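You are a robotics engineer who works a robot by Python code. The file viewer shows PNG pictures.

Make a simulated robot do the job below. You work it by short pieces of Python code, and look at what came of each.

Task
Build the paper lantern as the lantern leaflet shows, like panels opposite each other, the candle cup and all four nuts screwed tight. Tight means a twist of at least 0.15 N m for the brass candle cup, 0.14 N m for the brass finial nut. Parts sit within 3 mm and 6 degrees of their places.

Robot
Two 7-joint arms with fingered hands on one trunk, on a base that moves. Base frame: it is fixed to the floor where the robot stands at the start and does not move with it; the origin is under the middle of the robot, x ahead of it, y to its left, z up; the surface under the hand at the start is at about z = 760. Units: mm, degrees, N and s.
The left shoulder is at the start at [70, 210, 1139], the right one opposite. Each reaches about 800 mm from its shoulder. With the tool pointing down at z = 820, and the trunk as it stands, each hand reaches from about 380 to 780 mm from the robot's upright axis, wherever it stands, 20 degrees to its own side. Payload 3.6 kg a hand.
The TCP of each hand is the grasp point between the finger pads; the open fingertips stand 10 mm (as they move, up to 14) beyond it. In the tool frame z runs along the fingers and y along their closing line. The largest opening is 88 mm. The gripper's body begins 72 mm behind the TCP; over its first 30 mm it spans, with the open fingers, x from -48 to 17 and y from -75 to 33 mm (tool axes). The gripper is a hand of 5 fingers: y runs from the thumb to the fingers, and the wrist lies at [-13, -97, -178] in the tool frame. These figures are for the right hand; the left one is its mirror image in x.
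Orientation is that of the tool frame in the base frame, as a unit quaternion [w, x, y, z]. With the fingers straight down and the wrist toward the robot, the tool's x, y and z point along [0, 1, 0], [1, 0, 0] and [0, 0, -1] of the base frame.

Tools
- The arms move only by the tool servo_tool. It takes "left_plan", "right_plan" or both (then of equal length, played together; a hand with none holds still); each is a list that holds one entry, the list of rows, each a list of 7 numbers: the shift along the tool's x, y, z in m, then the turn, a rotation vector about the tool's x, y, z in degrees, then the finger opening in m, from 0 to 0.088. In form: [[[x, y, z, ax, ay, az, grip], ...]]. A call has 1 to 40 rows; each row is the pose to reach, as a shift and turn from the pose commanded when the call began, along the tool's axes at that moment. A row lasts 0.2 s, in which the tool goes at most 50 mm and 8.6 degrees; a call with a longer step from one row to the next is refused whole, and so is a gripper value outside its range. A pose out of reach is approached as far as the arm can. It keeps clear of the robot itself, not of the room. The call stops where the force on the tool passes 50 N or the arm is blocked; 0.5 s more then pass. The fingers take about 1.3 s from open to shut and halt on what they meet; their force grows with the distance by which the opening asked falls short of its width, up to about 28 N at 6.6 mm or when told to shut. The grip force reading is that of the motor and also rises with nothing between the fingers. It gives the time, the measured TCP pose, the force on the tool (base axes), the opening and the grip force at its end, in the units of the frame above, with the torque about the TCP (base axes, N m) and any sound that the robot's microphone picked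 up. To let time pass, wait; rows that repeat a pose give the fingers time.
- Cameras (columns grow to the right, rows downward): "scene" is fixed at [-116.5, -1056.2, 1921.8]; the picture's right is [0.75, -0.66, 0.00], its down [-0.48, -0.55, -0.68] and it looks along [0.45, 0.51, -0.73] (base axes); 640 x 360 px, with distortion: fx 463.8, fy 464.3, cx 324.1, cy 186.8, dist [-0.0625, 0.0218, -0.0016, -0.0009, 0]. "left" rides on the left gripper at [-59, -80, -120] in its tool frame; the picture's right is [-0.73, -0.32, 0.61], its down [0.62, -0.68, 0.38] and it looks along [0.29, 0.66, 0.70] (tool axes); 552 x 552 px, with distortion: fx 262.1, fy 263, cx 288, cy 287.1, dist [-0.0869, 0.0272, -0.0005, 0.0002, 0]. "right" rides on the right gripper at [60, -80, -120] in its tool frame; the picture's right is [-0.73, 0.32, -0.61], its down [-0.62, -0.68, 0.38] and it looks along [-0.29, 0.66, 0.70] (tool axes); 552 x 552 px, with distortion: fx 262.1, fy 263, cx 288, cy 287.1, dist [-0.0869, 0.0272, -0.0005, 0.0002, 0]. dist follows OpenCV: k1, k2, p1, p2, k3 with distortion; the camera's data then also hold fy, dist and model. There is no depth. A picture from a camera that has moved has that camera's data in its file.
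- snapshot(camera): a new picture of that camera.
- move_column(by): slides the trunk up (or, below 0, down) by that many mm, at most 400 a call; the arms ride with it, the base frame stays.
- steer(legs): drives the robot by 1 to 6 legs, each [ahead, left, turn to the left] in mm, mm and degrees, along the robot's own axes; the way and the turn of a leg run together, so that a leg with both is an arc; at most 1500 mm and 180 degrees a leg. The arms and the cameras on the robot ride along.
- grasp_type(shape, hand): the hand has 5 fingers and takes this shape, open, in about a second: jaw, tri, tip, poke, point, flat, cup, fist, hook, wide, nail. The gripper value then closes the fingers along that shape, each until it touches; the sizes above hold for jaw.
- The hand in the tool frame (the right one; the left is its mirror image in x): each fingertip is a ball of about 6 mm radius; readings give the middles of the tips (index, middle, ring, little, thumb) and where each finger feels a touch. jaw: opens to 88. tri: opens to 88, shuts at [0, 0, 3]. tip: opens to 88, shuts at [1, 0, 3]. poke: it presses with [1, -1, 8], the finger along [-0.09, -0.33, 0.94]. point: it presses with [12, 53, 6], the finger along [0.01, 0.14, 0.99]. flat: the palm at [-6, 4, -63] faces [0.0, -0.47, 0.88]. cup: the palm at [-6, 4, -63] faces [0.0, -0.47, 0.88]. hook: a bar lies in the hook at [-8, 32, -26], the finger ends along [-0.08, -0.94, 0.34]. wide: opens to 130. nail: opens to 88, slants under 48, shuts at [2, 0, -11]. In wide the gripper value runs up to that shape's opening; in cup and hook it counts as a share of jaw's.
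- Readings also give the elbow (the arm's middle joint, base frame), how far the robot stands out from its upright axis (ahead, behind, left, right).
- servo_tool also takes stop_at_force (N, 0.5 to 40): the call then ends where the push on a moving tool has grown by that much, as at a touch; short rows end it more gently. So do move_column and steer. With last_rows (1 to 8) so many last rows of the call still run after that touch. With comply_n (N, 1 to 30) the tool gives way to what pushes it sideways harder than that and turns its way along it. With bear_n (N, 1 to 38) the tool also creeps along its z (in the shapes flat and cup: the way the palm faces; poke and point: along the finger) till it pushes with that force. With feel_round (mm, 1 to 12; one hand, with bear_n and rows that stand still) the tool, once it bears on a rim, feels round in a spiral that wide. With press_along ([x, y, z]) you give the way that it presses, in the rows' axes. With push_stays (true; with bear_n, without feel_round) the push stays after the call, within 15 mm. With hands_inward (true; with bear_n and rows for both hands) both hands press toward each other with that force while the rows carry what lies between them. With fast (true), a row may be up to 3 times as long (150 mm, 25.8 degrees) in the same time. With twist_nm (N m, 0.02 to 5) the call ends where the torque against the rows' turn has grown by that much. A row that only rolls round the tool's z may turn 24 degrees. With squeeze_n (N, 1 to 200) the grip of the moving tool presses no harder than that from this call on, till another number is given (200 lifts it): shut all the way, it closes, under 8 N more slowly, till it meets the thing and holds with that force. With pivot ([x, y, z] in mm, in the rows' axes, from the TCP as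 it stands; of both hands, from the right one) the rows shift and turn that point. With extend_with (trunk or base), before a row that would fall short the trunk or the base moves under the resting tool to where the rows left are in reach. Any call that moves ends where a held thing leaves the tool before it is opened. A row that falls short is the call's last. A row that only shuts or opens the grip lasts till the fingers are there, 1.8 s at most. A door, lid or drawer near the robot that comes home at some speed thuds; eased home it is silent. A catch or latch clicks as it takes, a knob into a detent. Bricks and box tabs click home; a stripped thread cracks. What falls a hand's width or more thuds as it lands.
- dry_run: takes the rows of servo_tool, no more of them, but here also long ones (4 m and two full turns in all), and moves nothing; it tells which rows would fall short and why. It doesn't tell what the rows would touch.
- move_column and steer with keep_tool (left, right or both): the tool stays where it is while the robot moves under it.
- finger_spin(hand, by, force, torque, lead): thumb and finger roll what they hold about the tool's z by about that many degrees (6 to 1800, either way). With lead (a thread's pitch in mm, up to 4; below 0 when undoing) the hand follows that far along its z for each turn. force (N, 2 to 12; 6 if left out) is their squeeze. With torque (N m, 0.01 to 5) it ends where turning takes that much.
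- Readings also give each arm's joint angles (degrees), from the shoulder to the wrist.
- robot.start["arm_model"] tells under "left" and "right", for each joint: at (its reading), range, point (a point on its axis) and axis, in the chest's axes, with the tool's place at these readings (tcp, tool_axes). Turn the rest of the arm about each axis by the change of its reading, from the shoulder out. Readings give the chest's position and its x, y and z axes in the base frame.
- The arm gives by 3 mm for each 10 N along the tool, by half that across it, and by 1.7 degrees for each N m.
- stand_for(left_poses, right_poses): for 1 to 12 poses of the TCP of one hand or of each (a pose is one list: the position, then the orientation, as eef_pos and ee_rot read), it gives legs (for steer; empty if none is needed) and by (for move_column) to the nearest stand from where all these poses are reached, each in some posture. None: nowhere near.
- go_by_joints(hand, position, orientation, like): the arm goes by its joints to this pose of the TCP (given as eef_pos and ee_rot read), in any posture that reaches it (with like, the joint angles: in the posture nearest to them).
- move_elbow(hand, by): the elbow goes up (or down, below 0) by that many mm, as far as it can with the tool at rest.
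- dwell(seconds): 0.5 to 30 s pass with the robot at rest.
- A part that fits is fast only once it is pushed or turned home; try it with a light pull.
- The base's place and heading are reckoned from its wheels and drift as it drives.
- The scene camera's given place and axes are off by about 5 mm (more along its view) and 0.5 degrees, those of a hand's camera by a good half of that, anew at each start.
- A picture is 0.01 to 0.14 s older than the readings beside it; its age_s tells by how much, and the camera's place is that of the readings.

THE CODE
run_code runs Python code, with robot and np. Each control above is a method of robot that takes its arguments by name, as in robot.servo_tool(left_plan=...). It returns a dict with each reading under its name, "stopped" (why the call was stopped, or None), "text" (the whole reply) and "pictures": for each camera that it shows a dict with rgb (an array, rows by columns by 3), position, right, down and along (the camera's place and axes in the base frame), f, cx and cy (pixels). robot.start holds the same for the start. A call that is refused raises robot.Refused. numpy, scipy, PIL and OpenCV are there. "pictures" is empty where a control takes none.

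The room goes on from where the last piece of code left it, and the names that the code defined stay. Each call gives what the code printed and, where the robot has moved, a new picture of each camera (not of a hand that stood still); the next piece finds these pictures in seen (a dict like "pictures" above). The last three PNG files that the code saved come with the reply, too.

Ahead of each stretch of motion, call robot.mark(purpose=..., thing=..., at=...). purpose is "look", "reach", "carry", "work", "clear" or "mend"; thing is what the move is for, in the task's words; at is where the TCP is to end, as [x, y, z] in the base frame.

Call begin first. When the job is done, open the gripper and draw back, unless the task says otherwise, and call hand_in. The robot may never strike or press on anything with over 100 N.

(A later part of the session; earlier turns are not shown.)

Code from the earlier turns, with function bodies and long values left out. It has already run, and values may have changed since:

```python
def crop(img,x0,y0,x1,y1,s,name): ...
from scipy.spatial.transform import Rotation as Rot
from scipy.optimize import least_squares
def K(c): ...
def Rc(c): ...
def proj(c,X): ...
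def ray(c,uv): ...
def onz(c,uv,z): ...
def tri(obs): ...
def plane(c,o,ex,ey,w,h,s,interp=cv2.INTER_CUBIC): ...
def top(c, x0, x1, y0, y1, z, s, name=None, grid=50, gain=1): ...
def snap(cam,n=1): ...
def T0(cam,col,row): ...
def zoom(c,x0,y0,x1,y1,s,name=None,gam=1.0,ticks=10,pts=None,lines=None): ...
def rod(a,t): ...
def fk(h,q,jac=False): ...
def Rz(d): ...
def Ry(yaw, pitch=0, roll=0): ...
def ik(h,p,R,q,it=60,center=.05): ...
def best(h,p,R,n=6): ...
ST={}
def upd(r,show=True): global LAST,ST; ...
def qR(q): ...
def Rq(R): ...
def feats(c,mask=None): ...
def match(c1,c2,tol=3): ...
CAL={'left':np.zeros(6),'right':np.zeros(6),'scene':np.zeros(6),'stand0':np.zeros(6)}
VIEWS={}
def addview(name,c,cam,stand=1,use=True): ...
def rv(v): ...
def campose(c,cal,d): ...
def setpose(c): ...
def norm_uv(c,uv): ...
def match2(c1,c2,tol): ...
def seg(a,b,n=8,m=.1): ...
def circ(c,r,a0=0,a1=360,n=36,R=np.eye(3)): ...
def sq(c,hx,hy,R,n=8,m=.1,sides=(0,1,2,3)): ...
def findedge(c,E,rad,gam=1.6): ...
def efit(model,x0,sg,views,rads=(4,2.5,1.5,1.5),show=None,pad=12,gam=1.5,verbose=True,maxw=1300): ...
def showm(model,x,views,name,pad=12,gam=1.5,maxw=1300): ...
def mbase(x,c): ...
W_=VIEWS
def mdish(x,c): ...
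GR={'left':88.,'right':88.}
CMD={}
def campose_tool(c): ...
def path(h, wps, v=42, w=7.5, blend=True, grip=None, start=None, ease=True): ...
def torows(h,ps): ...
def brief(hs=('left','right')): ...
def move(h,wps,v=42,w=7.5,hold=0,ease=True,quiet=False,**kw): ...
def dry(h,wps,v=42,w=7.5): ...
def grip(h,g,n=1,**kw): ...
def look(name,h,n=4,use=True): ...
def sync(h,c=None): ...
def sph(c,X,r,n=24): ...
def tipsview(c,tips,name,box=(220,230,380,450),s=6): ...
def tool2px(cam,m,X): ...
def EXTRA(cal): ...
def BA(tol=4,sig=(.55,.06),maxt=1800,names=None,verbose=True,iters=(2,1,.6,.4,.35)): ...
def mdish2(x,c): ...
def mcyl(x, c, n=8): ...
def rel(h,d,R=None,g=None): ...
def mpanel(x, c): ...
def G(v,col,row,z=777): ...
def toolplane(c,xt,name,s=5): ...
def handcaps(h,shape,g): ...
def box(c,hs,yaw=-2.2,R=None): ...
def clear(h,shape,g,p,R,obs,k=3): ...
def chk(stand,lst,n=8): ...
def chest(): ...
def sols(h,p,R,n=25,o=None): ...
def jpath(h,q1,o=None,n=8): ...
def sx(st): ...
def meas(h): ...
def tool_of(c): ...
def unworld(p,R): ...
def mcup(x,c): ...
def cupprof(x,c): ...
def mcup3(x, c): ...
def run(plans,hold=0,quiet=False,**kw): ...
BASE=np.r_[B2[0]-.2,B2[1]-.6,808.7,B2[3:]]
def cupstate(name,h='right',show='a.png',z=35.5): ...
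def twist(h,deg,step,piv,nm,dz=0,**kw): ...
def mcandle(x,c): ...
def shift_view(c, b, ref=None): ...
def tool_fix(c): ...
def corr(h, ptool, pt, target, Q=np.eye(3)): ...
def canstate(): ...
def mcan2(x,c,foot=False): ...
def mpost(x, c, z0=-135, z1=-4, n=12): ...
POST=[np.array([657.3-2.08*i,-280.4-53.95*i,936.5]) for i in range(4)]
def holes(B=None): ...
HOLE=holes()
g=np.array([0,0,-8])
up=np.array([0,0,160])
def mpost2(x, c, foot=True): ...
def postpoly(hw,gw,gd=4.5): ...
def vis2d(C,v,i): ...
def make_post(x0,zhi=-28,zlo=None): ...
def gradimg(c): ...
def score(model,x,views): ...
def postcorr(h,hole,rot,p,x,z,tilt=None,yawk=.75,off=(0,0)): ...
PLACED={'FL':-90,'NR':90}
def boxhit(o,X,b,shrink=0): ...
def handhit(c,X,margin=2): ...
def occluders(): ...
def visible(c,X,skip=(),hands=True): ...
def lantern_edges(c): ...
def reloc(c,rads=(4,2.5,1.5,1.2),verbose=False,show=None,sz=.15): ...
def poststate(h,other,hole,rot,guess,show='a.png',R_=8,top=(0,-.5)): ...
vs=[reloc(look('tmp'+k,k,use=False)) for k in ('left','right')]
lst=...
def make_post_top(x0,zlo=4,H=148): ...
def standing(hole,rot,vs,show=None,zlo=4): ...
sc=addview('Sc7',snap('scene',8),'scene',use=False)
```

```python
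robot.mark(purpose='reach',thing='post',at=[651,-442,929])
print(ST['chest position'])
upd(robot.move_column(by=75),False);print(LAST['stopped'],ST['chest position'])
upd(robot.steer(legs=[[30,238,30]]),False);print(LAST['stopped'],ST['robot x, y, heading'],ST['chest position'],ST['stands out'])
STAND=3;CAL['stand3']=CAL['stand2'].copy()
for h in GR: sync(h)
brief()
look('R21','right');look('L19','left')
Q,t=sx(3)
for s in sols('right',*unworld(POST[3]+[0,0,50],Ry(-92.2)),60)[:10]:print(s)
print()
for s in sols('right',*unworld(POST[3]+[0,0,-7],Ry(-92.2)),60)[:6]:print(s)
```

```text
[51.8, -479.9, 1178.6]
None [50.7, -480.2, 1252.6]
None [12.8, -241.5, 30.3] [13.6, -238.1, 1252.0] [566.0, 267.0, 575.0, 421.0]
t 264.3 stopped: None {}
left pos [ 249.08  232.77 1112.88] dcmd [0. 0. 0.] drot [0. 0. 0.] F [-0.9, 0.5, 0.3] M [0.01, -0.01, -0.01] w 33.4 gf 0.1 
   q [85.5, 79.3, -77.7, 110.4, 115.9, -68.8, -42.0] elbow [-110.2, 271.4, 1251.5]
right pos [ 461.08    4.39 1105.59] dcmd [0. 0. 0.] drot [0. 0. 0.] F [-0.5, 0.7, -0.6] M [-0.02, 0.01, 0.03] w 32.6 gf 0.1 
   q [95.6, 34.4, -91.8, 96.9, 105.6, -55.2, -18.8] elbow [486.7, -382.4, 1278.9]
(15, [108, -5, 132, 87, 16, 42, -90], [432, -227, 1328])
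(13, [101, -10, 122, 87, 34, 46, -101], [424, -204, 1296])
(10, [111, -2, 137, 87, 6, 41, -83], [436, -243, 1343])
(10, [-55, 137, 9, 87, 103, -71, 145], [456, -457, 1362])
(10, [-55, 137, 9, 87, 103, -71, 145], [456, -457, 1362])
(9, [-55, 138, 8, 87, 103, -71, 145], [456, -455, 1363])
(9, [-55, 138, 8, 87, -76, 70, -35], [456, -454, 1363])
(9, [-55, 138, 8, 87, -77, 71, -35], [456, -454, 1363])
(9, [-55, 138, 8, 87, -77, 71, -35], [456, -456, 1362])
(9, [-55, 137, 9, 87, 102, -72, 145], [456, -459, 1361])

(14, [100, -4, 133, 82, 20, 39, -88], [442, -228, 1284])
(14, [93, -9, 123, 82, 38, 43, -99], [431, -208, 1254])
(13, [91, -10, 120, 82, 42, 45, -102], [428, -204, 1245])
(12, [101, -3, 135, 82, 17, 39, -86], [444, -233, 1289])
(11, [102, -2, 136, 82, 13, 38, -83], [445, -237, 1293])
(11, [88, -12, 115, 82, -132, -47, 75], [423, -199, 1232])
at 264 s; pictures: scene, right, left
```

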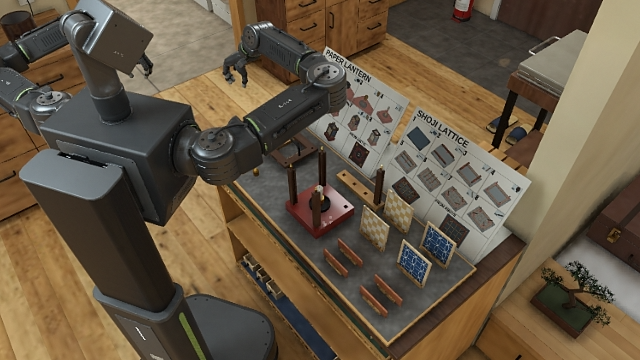

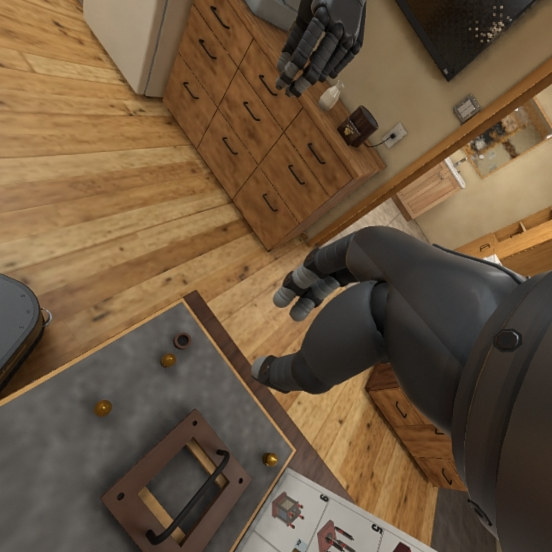

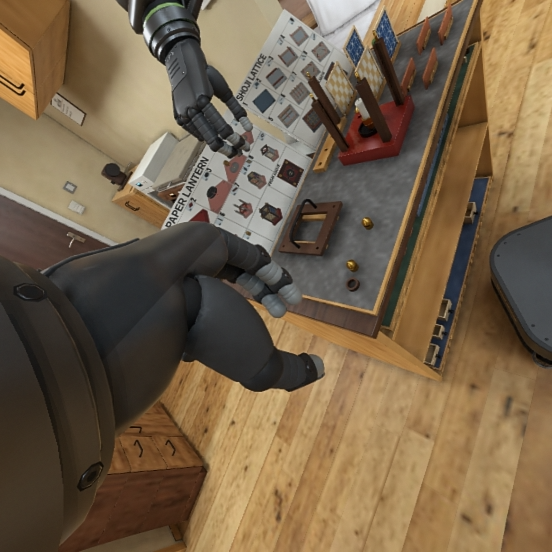

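```python
MAPV=['L0','L1','R0','R1','Sc','L2','L8','L9','R3','R15','L15','R19','L18','R6']
def localize(c,refs=None,verbose=True,sig=(6,6,1,.1,.1,.6),tol=14):
    # 3D points from pairs of reference views, then pose of c
    refs=refs or MAPV
    if 'ft' not in c:c['ft']=feats(c)
    obs={}
    for n in refs:
        v=VIEWS[n]
        if np.linalg.norm(v['position']-c['position'])<1: continue
        for i,j in match2(c,v,tol): obs.setdefault(i,[]).append((v,v['ft'][0][j]))
    X=[];U=[]
    for i,o in obs.items():
        if len(o)<2:continue
        x,res=tri(o);d=np.array([(x-v['position'])/np.linalg.norm(x-v['position']) for v,_ in o])
        if np.abs(res).max()<.8 and (d@d.T).min()<np.cos(np.radians(8)): X.append(x);U.append(c['ft'][0][i])
    X=np.array(X);U=np.array(U);C0=c['position'].copy();R0_=Rc(c)
    def f(x): 
        R=R0_@rv(x[3:]).T;return np.r_[(proj(dict(c,position=C0+x[:3],right=R[0],down=R[1],along=R[2]),X)-U).ravel(),.3*x/np.array(sig)]
    s=least_squares(f,np.zeros(6),loss='soft_l1',f_scale=1);s=least_squares(f,s.x,loss='cauchy',f_scale=.4)
    sd=np.sqrt(np.diag(np.linalg.inv(s.jac.T@s.jac)))*.35
    if verbose:print(c['name'],len(X),'shift',s.x,'sd',sd,'med',np.median(np.abs(s.fun[:-6])).round(2))
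    return s.x
for n in MAPV:
    if 'ft' not in VIEWS[n]:VIEWS[n]['ft']=feats(VIEWS[n])
a=localize(W_['R21']);b=localize(W_['L19'])
def setstand(st,pairs):
    yaw=np.mean([x[5] for c,x in pairs]);Qn=Rz(yaw);t=np.mean([c['position']+x[:3]-Qn@c['position'] for c,x in pairs],0);t[2]=np.clip(t[2],-.3,.3)
    Q,t0=sx(st);CAL['stand%d'%st]=np.r_[Qn@t0+t,Rot.from_matrix(Qn@Q).as_rotvec(degrees=True)];print(CAL['stand%d'%st])
    for c in VIEWS.values():
        if c['stand']==st:setpose(c)
    for h in GR: sync(h)
setstand(3,[(W_['R21'],a),(W_['L19'],b)])
def track(h,wps,v=30,w=7.5):
    oc,Q=chest();q=np.array(ST[h+'_joint angles']);out=[]
    for i,(p,R,g_) in enumerate(path(h,wps,v,w)):
        p,R=unworld(p,R);q,err,mg,pts=ik(h,Q.T@(p-oc),Q.T@R,q,25,center=.08)
        if i%4==3 or err>2:print(i,np.round(p),round(err,1),round(mg),np.round(q).astype(int),np.round(Q@pts[3]+oc))
    return q
wp=[([560,-250,1080],Ry(50)),([630,-420,1040],Ry(-30)),(POST[3]+[0,0,60],Ry(-92.2)),(POST[3]+[0,0,-7],Ry(-92.2))]
track('right',wp);dry('right',wp)
```

```text
R21 36 shift [ 2.23 -7.39 -0.04  0.02 -0.17 -0.37] sd [1.24 0.54 0.92 0.04 0.08 0.07] med 0.2
L19 173 shift [ 6.33 -0.97 -0.95 -0.04 -0.05 -0.59] sd [0.67 0.45 0.5  0.02 0.04 0.03] med 0.19
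[ 4.21  1.44 -0.37  0.01 -0.01 -0.55]
3 [ 498.  -92. 1096.] 0.0 25 [ 90  54 -86 113  90 -56   3] [ 470. -479. 1256.]
7 [ 541. -201. 1085.] 0.0 22 [ 85  73 -82 122  78 -58  21] [ 421. -572. 1248.]
11 [ 574. -283. 1072.] 0.0 18 [ 76  84 -76 126  64 -63  45] [ 382. -614. 1246.]
15 [ 600. -345. 1057.] 0.0 8 [ 70  87 -73 125  53 -73  70] [ 370. -624. 1247.]
19 [ 627. -407. 1042.] 0.0 0 [ 131   84 -140  118   52  -81   95] [ 376. -618. 1271.]
20 [ 631. -417. 1038.] 3.1 0 [ 135   80 -147  115   54  -81  102] [ 384. -610. 1284.]
21 [ 634. -419. 1033.] 8.7 0 [ 133   77 -147  112   57  -81  109] [ 395. -598. 1294.]
22 [ 636. -422. 1028.] 13.8 0 [ 130   73 -147  109   61  -81  115] [ 405. -585. 1302.]
23 [ 639. -424. 1022.] 18.1 0 [ 128   70 -147  105   64  -81  121] [ 415. -572. 1308.]
24 [ 641. -427. 1017.] 21.9 0 [ 125   67 -147  101   69  -81  126] [ 423. -560. 1311.]
25 [ 644. -430. 1012.] 25.1 0 [ 123   65 -147   98   73  -81  131] [ 431. -548. 1313.]
26 [ 646. -432. 1007.] 27.9 0 [ 121   62 -147   94   77  -81  136] [ 437. -538. 1313.]
27 [ 649. -435. 1002.] 30.4 0 [ 119   60 -147   90   81  -81  140] [ 443. -528. 1312.]
28 [ 651. -437.  996.] 32.1 0 [ 117   59 -147   87   85  -81  145] [ 448. -520. 1310.]
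29 [ 651. -437.  967.] 16.0 0 [ 113   57 -147   85   86  -81  147] [ 455. -507. 1302.]
30 [ 651. -437.  943.] 3.3 0 [ 109   54 -147   84   86  -81  148] [ 462. -495. 1294.]
31 [ 651. -437.  930.] 0.0 0 [ 106   54 -145   82   86  -81  149] [ 464. -491. 1285.]
30 right hand would fall short: row 20, 21, 22, 23, 24, 25, 26, 27, 28, 29, 30 (row 20: joint 3, 6 at its end (1 is at the shoulder); short by 7.0 mm and 7.0 degrees; another posture of the arm reaches the last pose; with extend_with the robot looks for a place from which the rows are in reach)
right fingertips at the last pose, as now bent (base frame): [[658.0, -462.0, 924.0], [642.0, -461.0, 925.0], [630.0, -432.0, 974.0], [620.0, -431.0, 980.0], [651.0, -415.0, 925.0]]
at 264 s; pictures: scene
```

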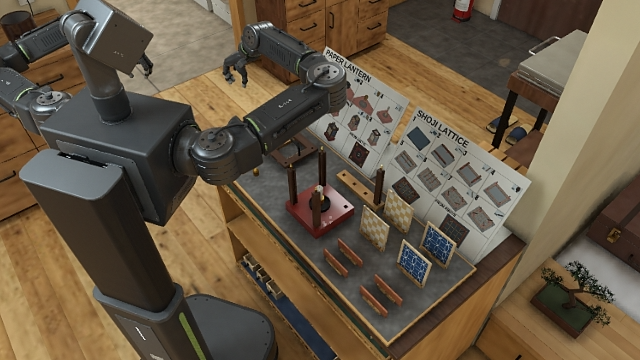

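```python
def track(h,wps,v=30,w=7.5,dz=0,verbose=True,q=None,start=None,o=None):
    oc,Q=chest();oc=oc+[0,0,dz];q=np.array(ST[h+'_joint angles']) if q is None else q;worst=0;mm=99
    if o is not None: oc=np.array([o[0],o[1],o[3]],float);Q=Rz(o[2])
    for i,(p,R,g_) in enumerate(path(h,wps,v,w,start=start)):
        p,R=unworld(p,R);q,err,mg,pts=ik(h,Q.T@(p-oc),Q.T@R,q,25,center=.08);worst=max(worst,err);mm=min(mm,mg)
        if verbose and (i%4==3 or err>2):print(i,np.round(p),round(err,1),round(mg),np.round(q).astype(int),np.round(Q@pts[3]+oc))
    return round(worst,1),round(mm,1),np.round(q).astype(int)
wp=[([560,-250,1050],Ry(50)),([630,-420,1000],Ry(-30)),(POST[3]+[0,0,45],Ry(-92.2)),(POST[3]+[0,0,-7],Ry(-92.2)),(POST[3]+[0,0,42],Ry(-92.2)),(HOLE['FR']+[0,0,168],Ry(87.8))]
for dz in (60,100,140): print(dz,track('right',wp,dz=dz,verbose=False),track('right',wp[:4],dz=dz,verbose=False))
print(ST['trunk travel left (down, up)'])
```

```text
60 (np.float64(0.0), np.float64(0.0), array([ 30,  90, -60, 100, 127, -41, -75])) (np.float64(0.0), np.float64(0.0), array([  88,   55, -129,   75,   78,  -81,  149]))
100 (np.float64(0.0), np.float64(0.0), array([  5,  84, -37,  95, 123, -41, -76])) (np.float64(0.0), np.float64(0.0), array([  75,   53, -116,   69,   72,  -81,  148]))
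140 (np.float64(0.0), np.float64(0.0), array([ -5,  72, -21,  90, 111, -47, -75])) (np.float64(0.0), np.float64(0.0), array([  66,   49, -109,   60,   69,  -78,  146]))
[-789.0, 151.0]
at 264 s; pictures: none, as the robot has not moved
```

```python
upd(robot.move_column(by=110),False);print(LAST['stopped'],ST['chest position'])
for h in GR: sync(h)
wp=[([560,-250,1100],Ry(50)),([630,-420,1005],Ry(-30)),(POST[3]+[0,0,45],Ry(-92.2)),(POST[3]+[0,0,-7],Ry(-92.2))]
dry('right',wp,v=35,w=8)
dry('right',wp+[(POST[3]+[0,0,42],Ry(-92.2)),(HOLE['FR']+[0,0,168],Ry(87.8))],v=35,w=8)
```

```text
None [14.5, -239.8, 1362.0]
29 right hand would fall short: row 25, 26, 27, 28, 29 (row 25: joint 5, 6 at its end (1 is at the shoulder); short by 4.0 mm and 149.0 degrees; another posture of the arm reaches the last pose; with extend_with the robot looks for a place from which the rows are in reach)
right fingertips at the last pose, as now bent (base frame): [[658.0, -461.0, 926.0], [642.0, -461.0, 927.0], [630.0, -431.0, 976.0], [620.0, -430.0, 982.0], [651.0, -414.0, 927.0]]
40 right hand would fall short: row 19, 20, 21, 22, 23, 24, 25 (row 19: joint 5, 6 at its end (1 is at the shoulder); short by 4.0 mm and 149.0 degrees; another posture of the arm reaches the last pose; with extend_with the robot looks for a place from which the rows are in reach)
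right fingertips at the last pose, as now bent (base frame): [[544.0, -372.0, 974.0], [560.0, -372.0, 975.0], [572.0, -402.0, 1024.0], [582.0, -403.0, 1030.0], [551.0, -419.0, 975.0]]
at 266 s; pictures: scene, right, left
```

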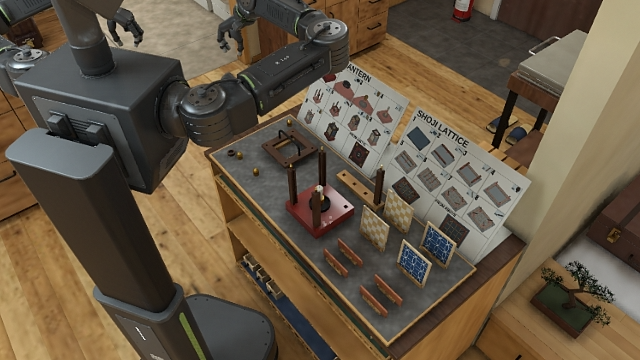

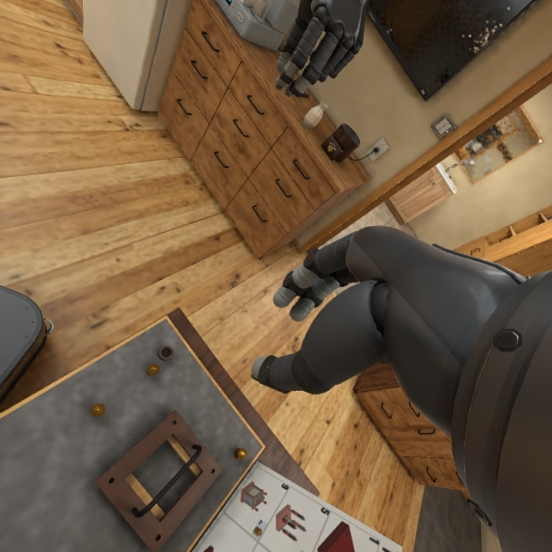

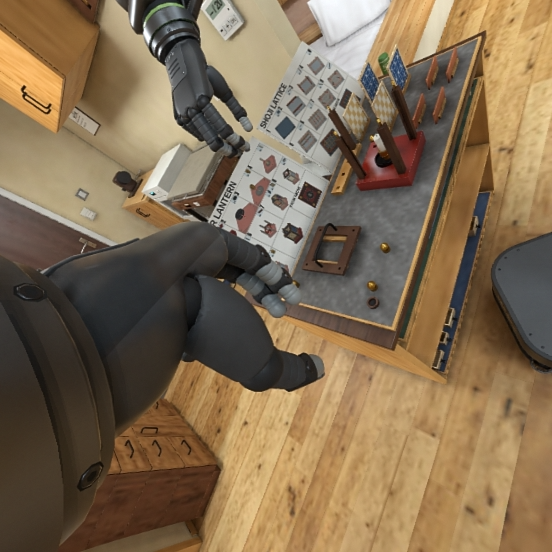

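```python
def torows(h,ps):
    p0,Rr0=CMD[h];out=[];prev=np.zeros(3)
    for p,R,g_ in ps:
        v=Rot.from_matrix(Rr0.T@R).as_rotvec(degrees=True);n=np.linalg.norm(v)
        if n>90:
            v2=v*(n-360)/n
            if np.linalg.norm(v2-prev)<np.linalg.norm(v-prev):v=v2
        prev=v;out.append(list(map(float,np.r_[Rr0.T@(p-p0)/1000,v,g_/1000])))
    return out
dry('right',wp,v=35,w=8)
dry('right',wp+[(POST[3]+[0,0,42],Ry(-92.2)),(HOLE['FR']+[0,0,168],Ry(87.8))],v=35,w=8)
```

```text
29 every row is in reach
right fingertips at the last pose, as now bent (base frame): [[658.0, -461.0, 926.0], [642.0, -461.0, 927.0], [630.0, -431.0, 976.0], [620.0, -430.0, 982.0], [651.0, -414.0, 927.0]]
40 every row is in reach
right fingertips at the last pose, as now bent (base frame): [[544.0, -372.0, 974.0], [560.0, -372.0, 975.0], [572.0, -402.0, 1024.0], [582.0, -403.0, 1030.0], [551.0, -419.0, 975.0]]
at 266 s; pictures: scene
```

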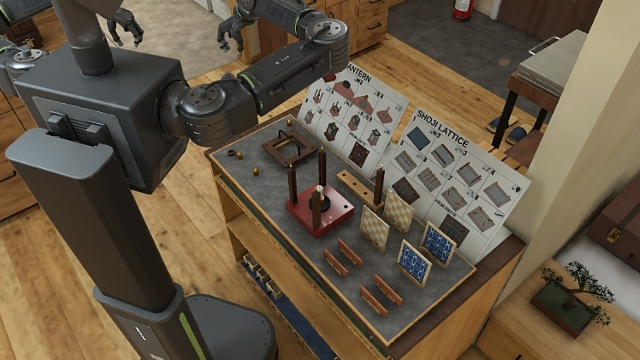

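```python
wp=[([560,-250,1100],Ry(50)),([630,-420,1005],Ry(-30)),(POST[3]+[0,0,48],Ry(-92.2),32),(POST[3]+[0,0,26],Ry(-92.2),32)]
pr=path('right',wp,v=35,w=8);pl=path('left',[([455,-130,1110],Ry(-62),34)],v=24)
pl=[(CMD['left'][0],CMD['left'][1],GR['left'])]*max(0,len(pr)-len(pl))+pl
print(len(pr),len(pl),robot.dry_run(left_plan=[torows('left',pl)],right_plan=[torows('right',pr)])['text'])
run({'right':pr,'left':pl},hold=2)
c=look('R22','right');look('L20','left');p,R=tool_of(c)
x0=np.r_[POST[3]-[0,0,148],0,0,-2.2,8.6,3.05]
x=efit(make_post(x0,zhi=-3),x0,[3,3,.3,.2,.2,.5,0,0],[c],rads=(4,2.5,1.2,1.2),show='a.png',pad=30);print(p,R.T@(x[:3]+[0,0,148]-p))
a=localize(W_['R22'],sig=(3,3,3,.3,.3,.3));b=localize(W_['L20'],sig=(3,3,3,.3,.3,.3))
```

```text
28 28 every row is in reach
left fingertips at the last pose, as now bent (base frame): [[457.0, -151.0, 1108.0], [469.0, -145.0, 1108.0], [468.0, -113.0, 1157.0], [476.0, -107.0, 1163.0], [441.0, -107.0, 1108.0]]
right fingertips at the last pose, as now bent (base frame): [[658.0, -461.0, 959.0], [642.0, -461.0, 960.0], [630.0, -431.0, 1009.0], [620.0, -430.0, 1015.0], [651.0, -414.0, 960.0]]
t 273.4 stopped: None {}
right pos [ 650.6  -444.23  962.17] dcmd [-0.46 -1.98 -0.33] drot [0.13 0.22 0.04] F [-0.7, 0.3, 1.1] M [0.03, -0.01, 0.0] w 31.5 gf 0.1 
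   q [85.8, 53.3, -128.8, 74.1, 77.6, -79.6, 150.3] elbow [467.8, -491.5, 1330.5]
left pos [ 456.4  -131.05 1108.97] dcmd [ 1.4  -1.05 -1.03] drot [-0.11 -0.03  0.05] F [0.3, 0.0, -0.1] M [-0.02, 0.02, 0.01] w 33.4 gf 0.0 
   q [78.6, 13.9, -89.5, 92.8, 88.2, -52.3, -16.0] elbow [200.4, 162.1, 1303.3]
  | left_mean force: [-0.02, 0.14, -0.12]
  | right_mean force: [0.14, 0.2, -0.32]
  | left joints allow a turn about the tool's z of: [60.0, -130.0]
  | right joints allow a turn about the tool's z of: [30.0, -110.0]
fit [ 649.63 -440.35  788.48    0.07    0.01   -2.65    8.6     3.05] sd [0.17 0.13 0.3  0.16 0.14 0.4  0.   0.  ] med res 0.11 n 48 / 68
[ 650.72 -442.59  961.65] [-1.12 -2.14 25.17]
R22 20 shift [ 2.6  -1.24  0.73 -0.06  0.23 -0.  ] sd [0.45 0.38 0.3  0.07 0.11 0.07] med 0.48
L20 132 shift [ 2.38  0.42  0.92  0.02  0.02 -0.02] sd [0.68 0.27 0.43 0.02 0.06 0.03] med 0.15
at 273 s; pictures: scene, right, left, a.png
```

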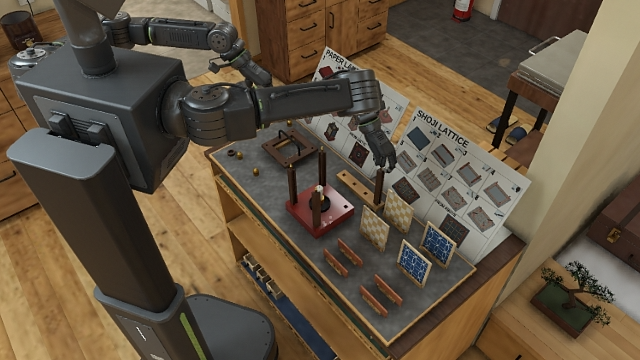

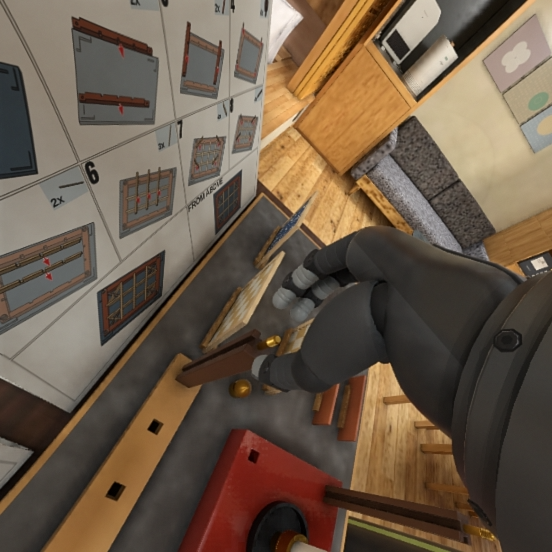

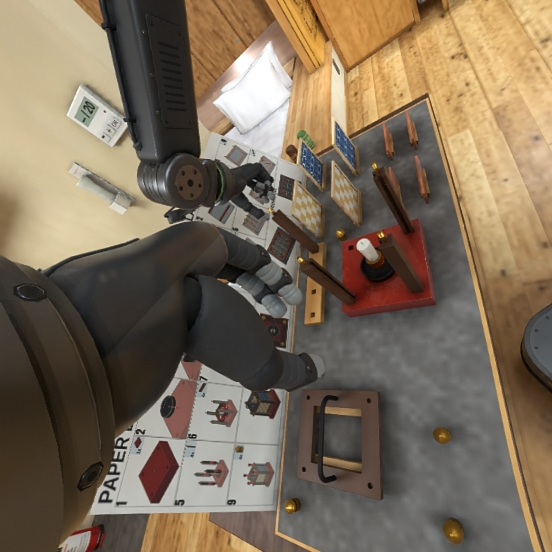

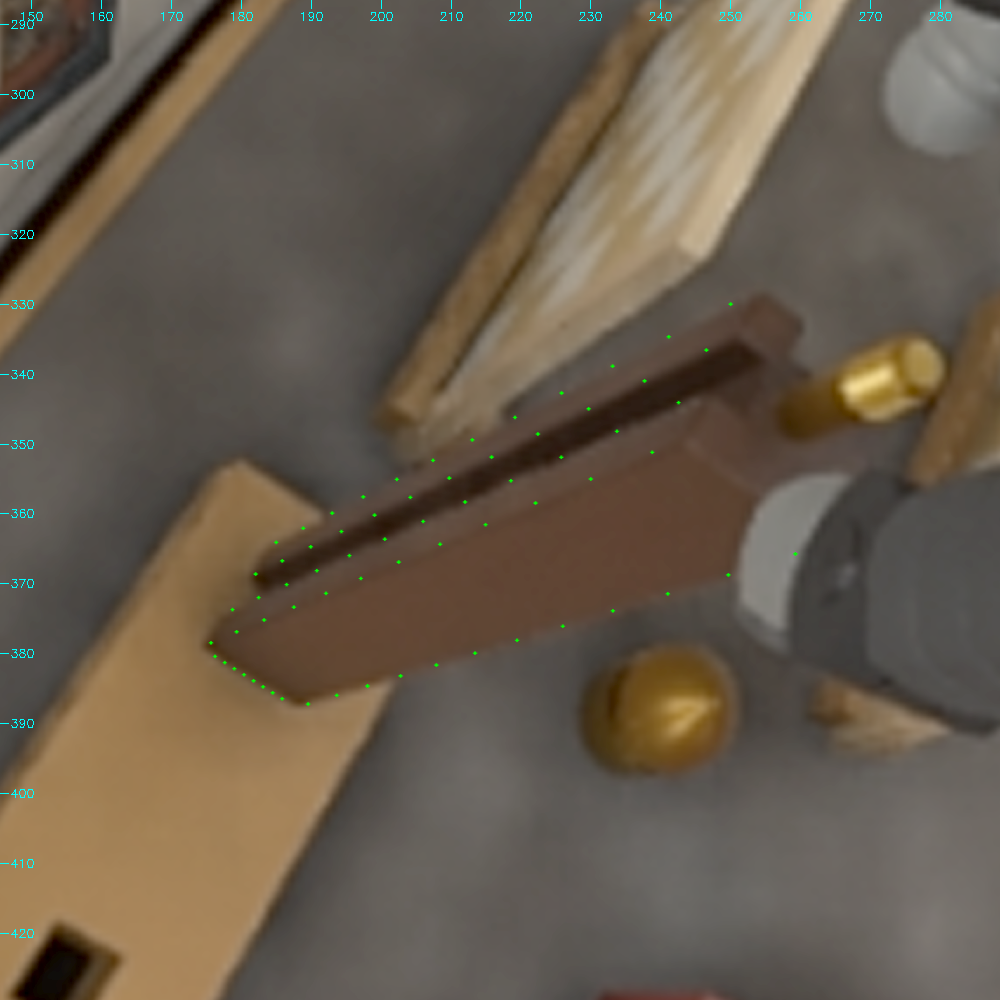

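```python
print(meas('right'),CMD['right'],GR)
t=rel('right',[-1.1,1.2,-32],g=27)
robot.mark(purpose='reach',thing='post',at=list(map(float,t[0])))
r=move('right',[t],v=12,stop_at_force=4)
c=look('tmpr','right',use=False)
from PIL import Image
Image.fromarray(c['rgb'].astype(np.uint8)).resize((1104,1104),Image.LANCZOS).save('a.png')
```

```text
(array([ 650.6 , -444.23,  962.17]), array([[ 1.  , -0.04, -0.  ],
       [-0.04, -1.  ,  0.  ],
       [-0.  , -0.  , -1.  ]])) (array([ 651.06, -442.25,  962.5 ]), array([[ 1.  , -0.04,  0.  ],
       [-0.04, -1.  , -0.  ],
       [ 0.  ,  0.  , -1.  ]])) {'left': 34.0, 'right': 32.0}
t 275.2 stopped: None {}
right pos [ 649.64 -440.72  931.37] dcmd [-0.32  0.33  0.87] drot [ 0.13  0.22 -0.07] F [-0.9, 0.2, -0.7] M [0.05, -0.02, -0.02] w 26.5 gf 0.0 
   q [80.5, 50.2, -127.8, 69.2, 77.9, -76.4, 150.5] elbow [469.1, -474.7, 1312.0]
  | right joints allow a turn about the tool's z of: [40.0, -210.0]
at 275 s; pictures: scene, right, a.png
```

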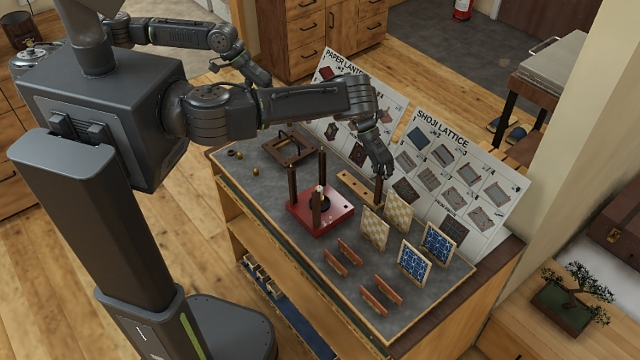

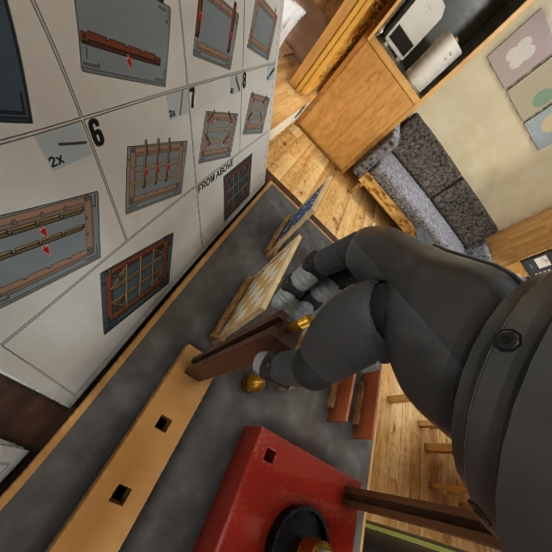

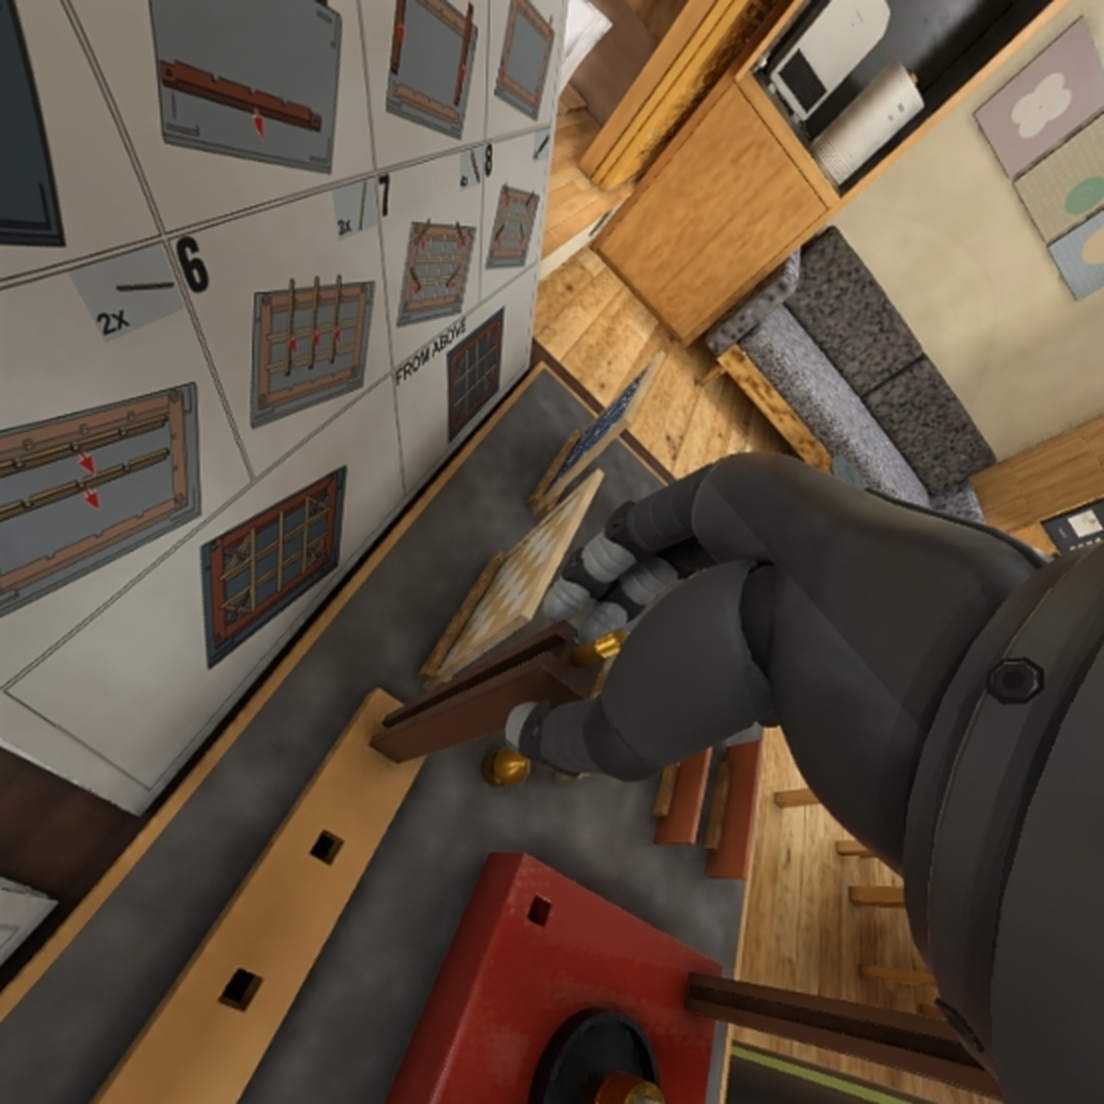

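```python
p,R=tool_of(c)
x0=np.r_[p[0],p[1]-1.3,936.5-148,0,0,-2.2,8.6,3.05,148]
m=make_post_top(x0,4)
x=efit(m,x0,[3,3,1,1,1,3,.1,.05,.3],[c],rads=(4,2.5,1.5,1.2),show='a.png',pad=25,verbose=False)
top_=x[:3]+rv([x[3],x[4],0])[:,2]*x[8]
print(x,R.T@(top_-p))
```

```text
[ 650.13 -441.06  789.65    0.12   -0.32   -3.62    8.66    3.06  148.17] [-0.08  0.35 -6.59]
at 275 s; pictures: a.png
```

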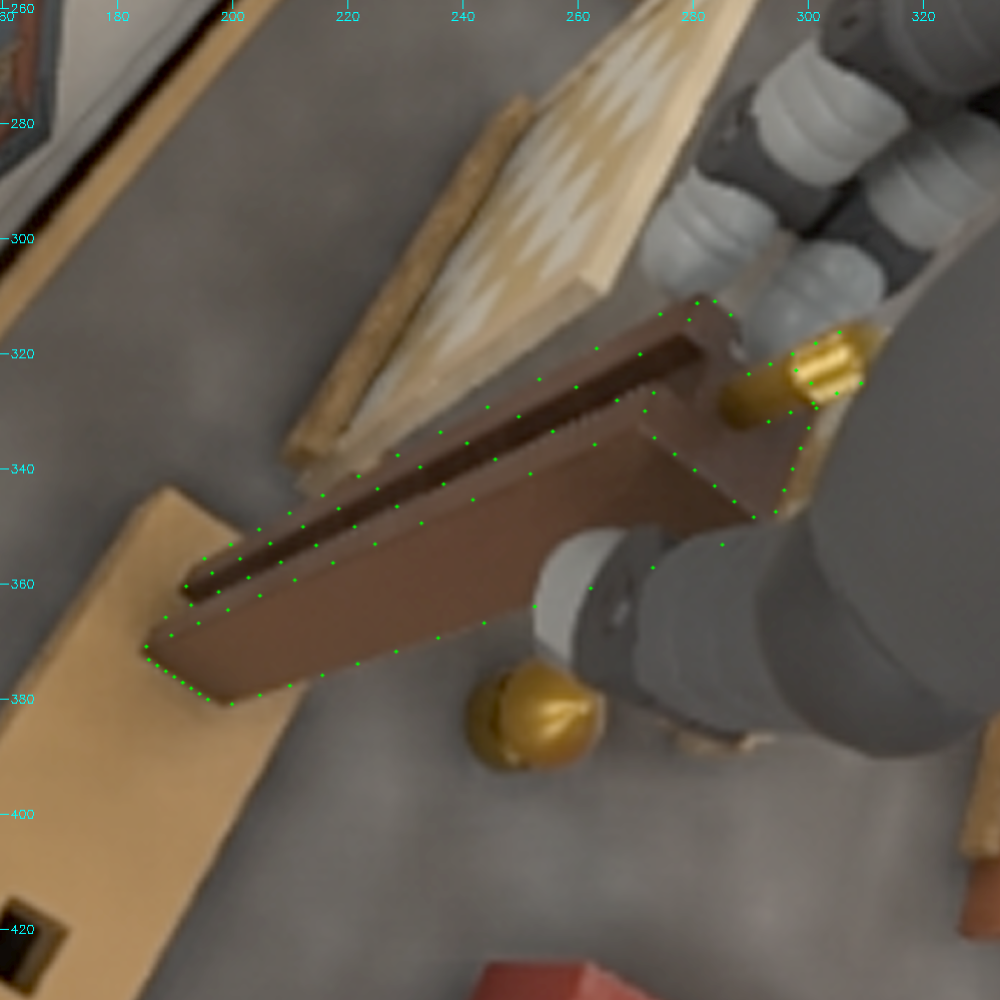

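```python
r=run({'right':[rel('right',[0,-.4,0],g=4)]},squeeze_n=10)
print(r['text'][:900])
```

```text
t 276.5 stopped: None {}
right pos [ 649.93 -441.12  930.97] dcmd [-0.03  0.33  0.47] drot [ 0.13  0.22 -0.07] F [0.0, -0.8, -0.2] M [-0.02, -0.01, 0.0] w 12.4 gf 10.3 
   q [80.4, 50.2, -127.8, 69.1, 77.9, -76.3, 150.5] elbow [469.1, -474.7, 1312.0]
  | right_touch: [[8.8, 8.4, 5.1], [-6.9, 9.1, 3.2], -, -, [0.4, -10.1, 3.6]]
  | right joints allow a turn about the tool's z of: [40.0, -210.0]
time_s: 276.5
left_eef_pos: [453.7, -128.1, 1109.2]
left_ee_rot: [0.0, 0.969, 0.248, 0.0]
left_wrist_force: [0.5, -0.5, -0.4]
left_moment: [0.02, 0.01, 0.02]
left_width: 33.4
left_gripper_force: 0.0
left_shape: tri
left_fingertips: [[-6.8, 22.9, 2.7], [6.9, 23.0, 2.8], [20.8, -6.0, -46.6], [30.9, -7.1, -52.0], [-0.3, -23.4, 2.5]]
left_joint angles: [78.6, 13.9, -89.5, 92.8, 88.2, -52.3, -16.0]
left_elbow: [201.3, 165.0, 1307.6]
right_eef_pos: [650.1, -436.2, 931.3]
right_ee_rot: [-0.001, 1.0, -0.015, -0.002]
right_wrist_force: [0.0, -0.8, -0.2]
right_moment: [-0.02, -0.01, 0.0]
right_width: 12.4
right_gripper_force: 10.3
right_shape: tri
right_fingertips: [[8.0, 11.9, 4.0], [-7.1, 12.5, 3.0], [-20.8, -5.7, -47.8], [-29.6, -7.7, -54.7], [-0.1, -14.2, 2.9]]
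right_touch: [[8.8, 8.4, 5.1], [-6.9, 9.1, 3.2], -, -, [0.4, -10.1, 3.6]]
right_joint angles: [80.4, 50.2, -127.8, 69.1, 77.9, -76.3,
at 277 s; pictures: scene, right
```

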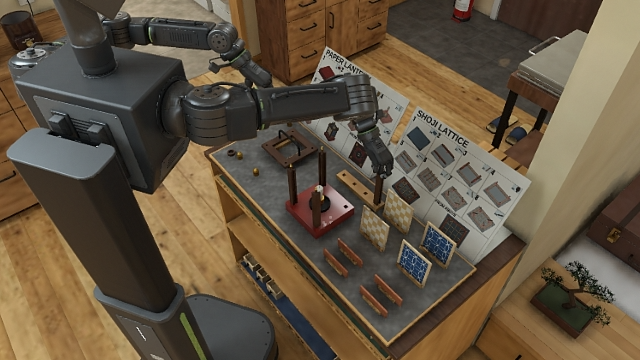

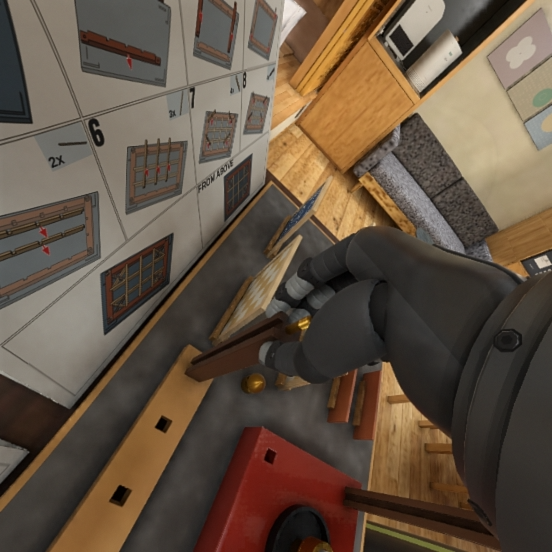

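```python
tg=np.r_[HOLE['FR'][:2],976]
robot.mark(purpose='carry',thing='post',at=[float(tg[0]),float(tg[1]),951.])
r=move('right',[rel('right',[0,0,22])],v=6,stop_at_force=6,ease=False)
if not r['stopped']:
    p0=CMD['right'][0]
    wps=[(np.r_[p0[:2],982],CMD['right'][1]),(np.r_[(p0[:2]+tg[:2])/2,986],Ry(-2)),(tg+[0,0,4],Ry(BASE[3]+85)),(tg,Ry(BASE[3]+90))]
    r=move('right',wps,v=20,w=7.5)
    p,R,x=poststate('right','left','FR',180,[0,-1,142])
```

```text
t 277.9 stopped: None {}
right pos [ 650.32 -442.03  953.27] dcmd [ 0.36 -0.58  0.77] drot [0.13 0.22 0.04] F [0.2, 0.2, -1.0] M [0.01, 0.0, 0.04] w 13.4 gf 10.1 
   q [84.8, 51.9, -129.6, 72.8, 78.3, -78.1, 150.8] elbow [466.6, -483.4, 1325.7]
  | right_touch: [[6.7, 8.1, 2.6], [-7.5, 8.8, 2.5], -, -, [-0.1, -10.1, 2.1]]
  | right joints allow a turn about the tool's z of: [30.0, -120.0]
t 283.9 stopped: None {}
right pos [ 550.93 -399.07  977.46] dcmd [-1.74 -0.39  1.46] drot [ 0.35  0.21 -0.25] F [0.2, 1.0, -1.2] M [-0.01, -0.03, 0.02] w 11.4 gf 9.9 
   q [81.9, 85.3, -120.4, 96.2, 134.1, -33.9, -82.7] elbow [368.2, -627.0, 1340.1]
  | right_touch: [[7.2, 7.8, 3.5], [-7.9, 8.5, 2.6], -, -, [0.1, -9.7, 3.1]]
  | right joints allow a turn about the tool's z of: [20.0, -140.0]
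foot in tool [ -7.88  -1.48 143.47] foot-hole [ 7.64 -1.72 24.84] tilt [-0.69 -2.48] yaw err -0.3 tcp-hole [  0.55  -0.58 168.36]
at 284 s; pictures: scene, right, a.png
```

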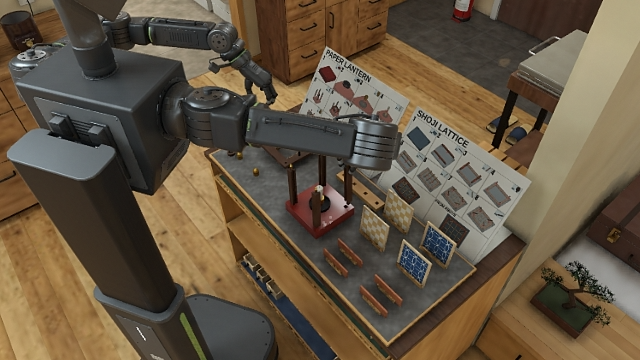

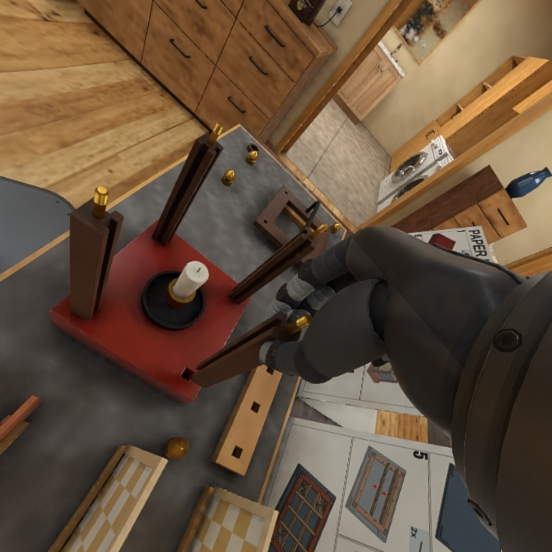

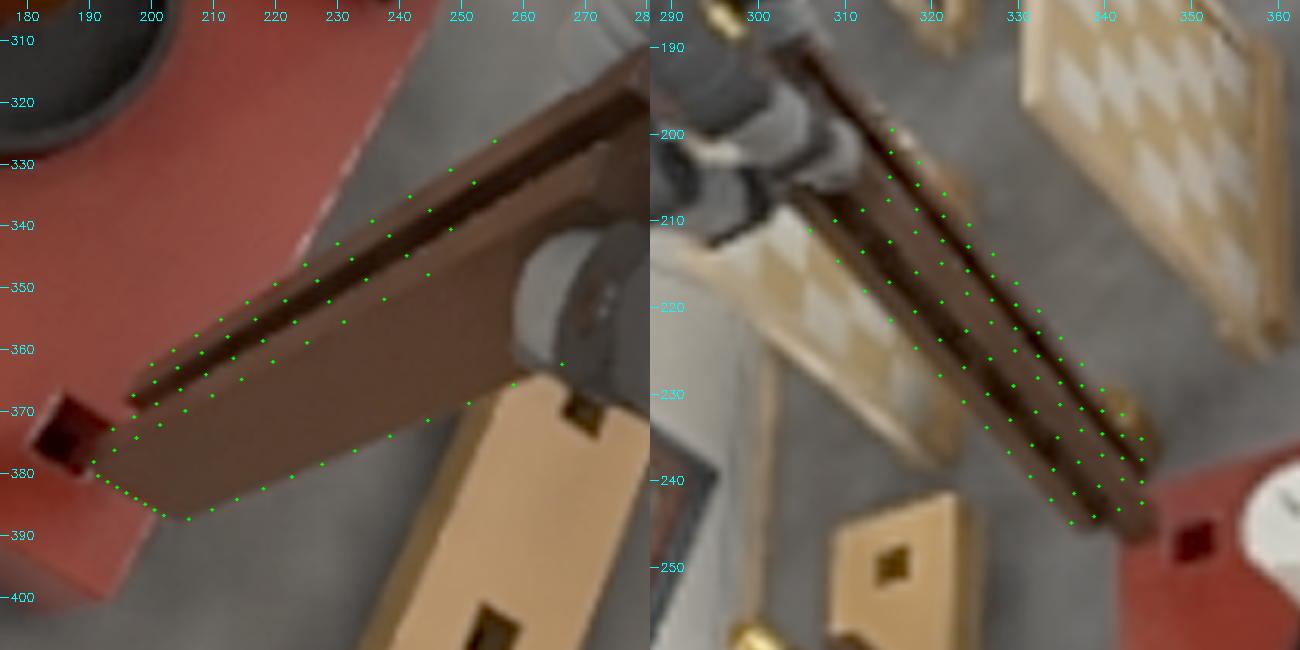

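```python
t=postcorr('right','FR',180,p,x,18.5)
print(t[0]-CMD['right'][0])
r=move('right',[t],v=3,w=.8,stop_at_force=3,ease=False)
p,R,x=poststate('right','left','FR',180,[-7.9,-1.5,143.5])
```

```text
[-1.42 -0.02 -6.17]
t 285.4 stopped: None {}
right pos [ 549.53 -399.05  970.66] dcmd [-1.72 -0.36  0.83] drot [-0.16 -0.09  0.14] F [-0.1, 0.0, -0.8] M [0.0, 0.0, 0.02] w 11.8 gf 9.5 
   q [80.5, 83.5, -120.2, 93.4, 137.9, -36.0, -85.2] elbow [377.9, -620.6, 1335.4]
  | right_touch: [[6.7, 7.9, 3.7], [-7.8, 8.2, 2.5], -, -, [-0.1, -10.2, 2.9]]
  | right joints allow a turn about the tool's z of: [20.0, -130.0]
foot in tool [ -5.6   -0.2  144.72] foot-hole [-1.84  0.64 17.03] tilt [0.2  0.68] yaw err 0.4 tcp-hole [ -0.94  -0.5  161.85]
at 285 s; pictures: scene, right, a.png
```

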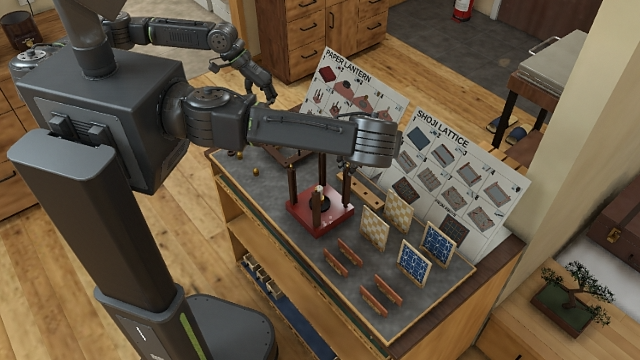

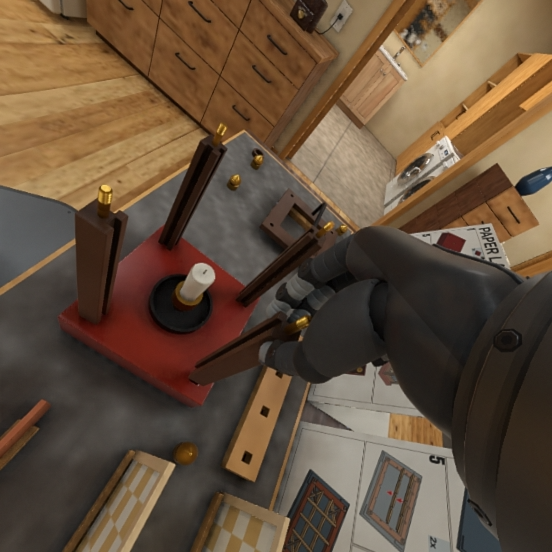

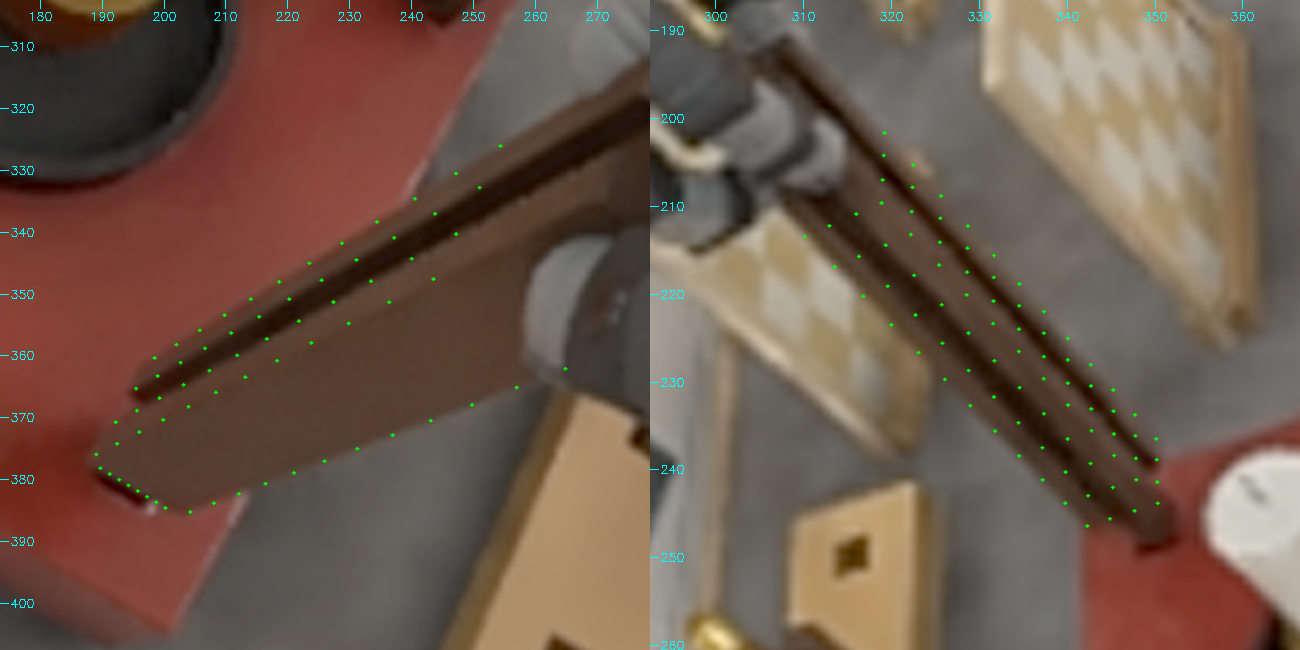

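```python
r=move('right',[rel('right',[1.8,-.6,-.5])],v=3,ease=False)
p,R,x=poststate('right','left','FR',180,[-5.6,-.2,144.7])
```

```text
t 286.0 stopped: None {}
right pos [ 552.43 -399.38  970.56] dcmd [-0.62 -0.09  1.23] drot [-0.16 -0.09  0.02] F [-0.1, 0.5, 0.0] M [-0.01, -0.01, 0.01] w 11.8 gf 9.9 
   q [80.3, 83.3, -120.0, 93.0, 138.3, -36.2, -85.5] elbow [382.2, -621.7, 1338.0]
  | right_touch: [[7.1, 8.4, 4.5], [-7.8, 7.3, 3.2], -, -, [0.2, -9.8, 2.8]]
  | right joints allow a turn about the tool's z of: [20.0, -130.0]
foot in tool [ -5.69  -0.01 145.18] foot-hole [ 0.06  0.01 16.72] tilt [0.28 0.57] yaw err 0.3 tcp-hole [  0.68  -1.22 162.  ]
at 286 s; pictures: scene, a.png
```

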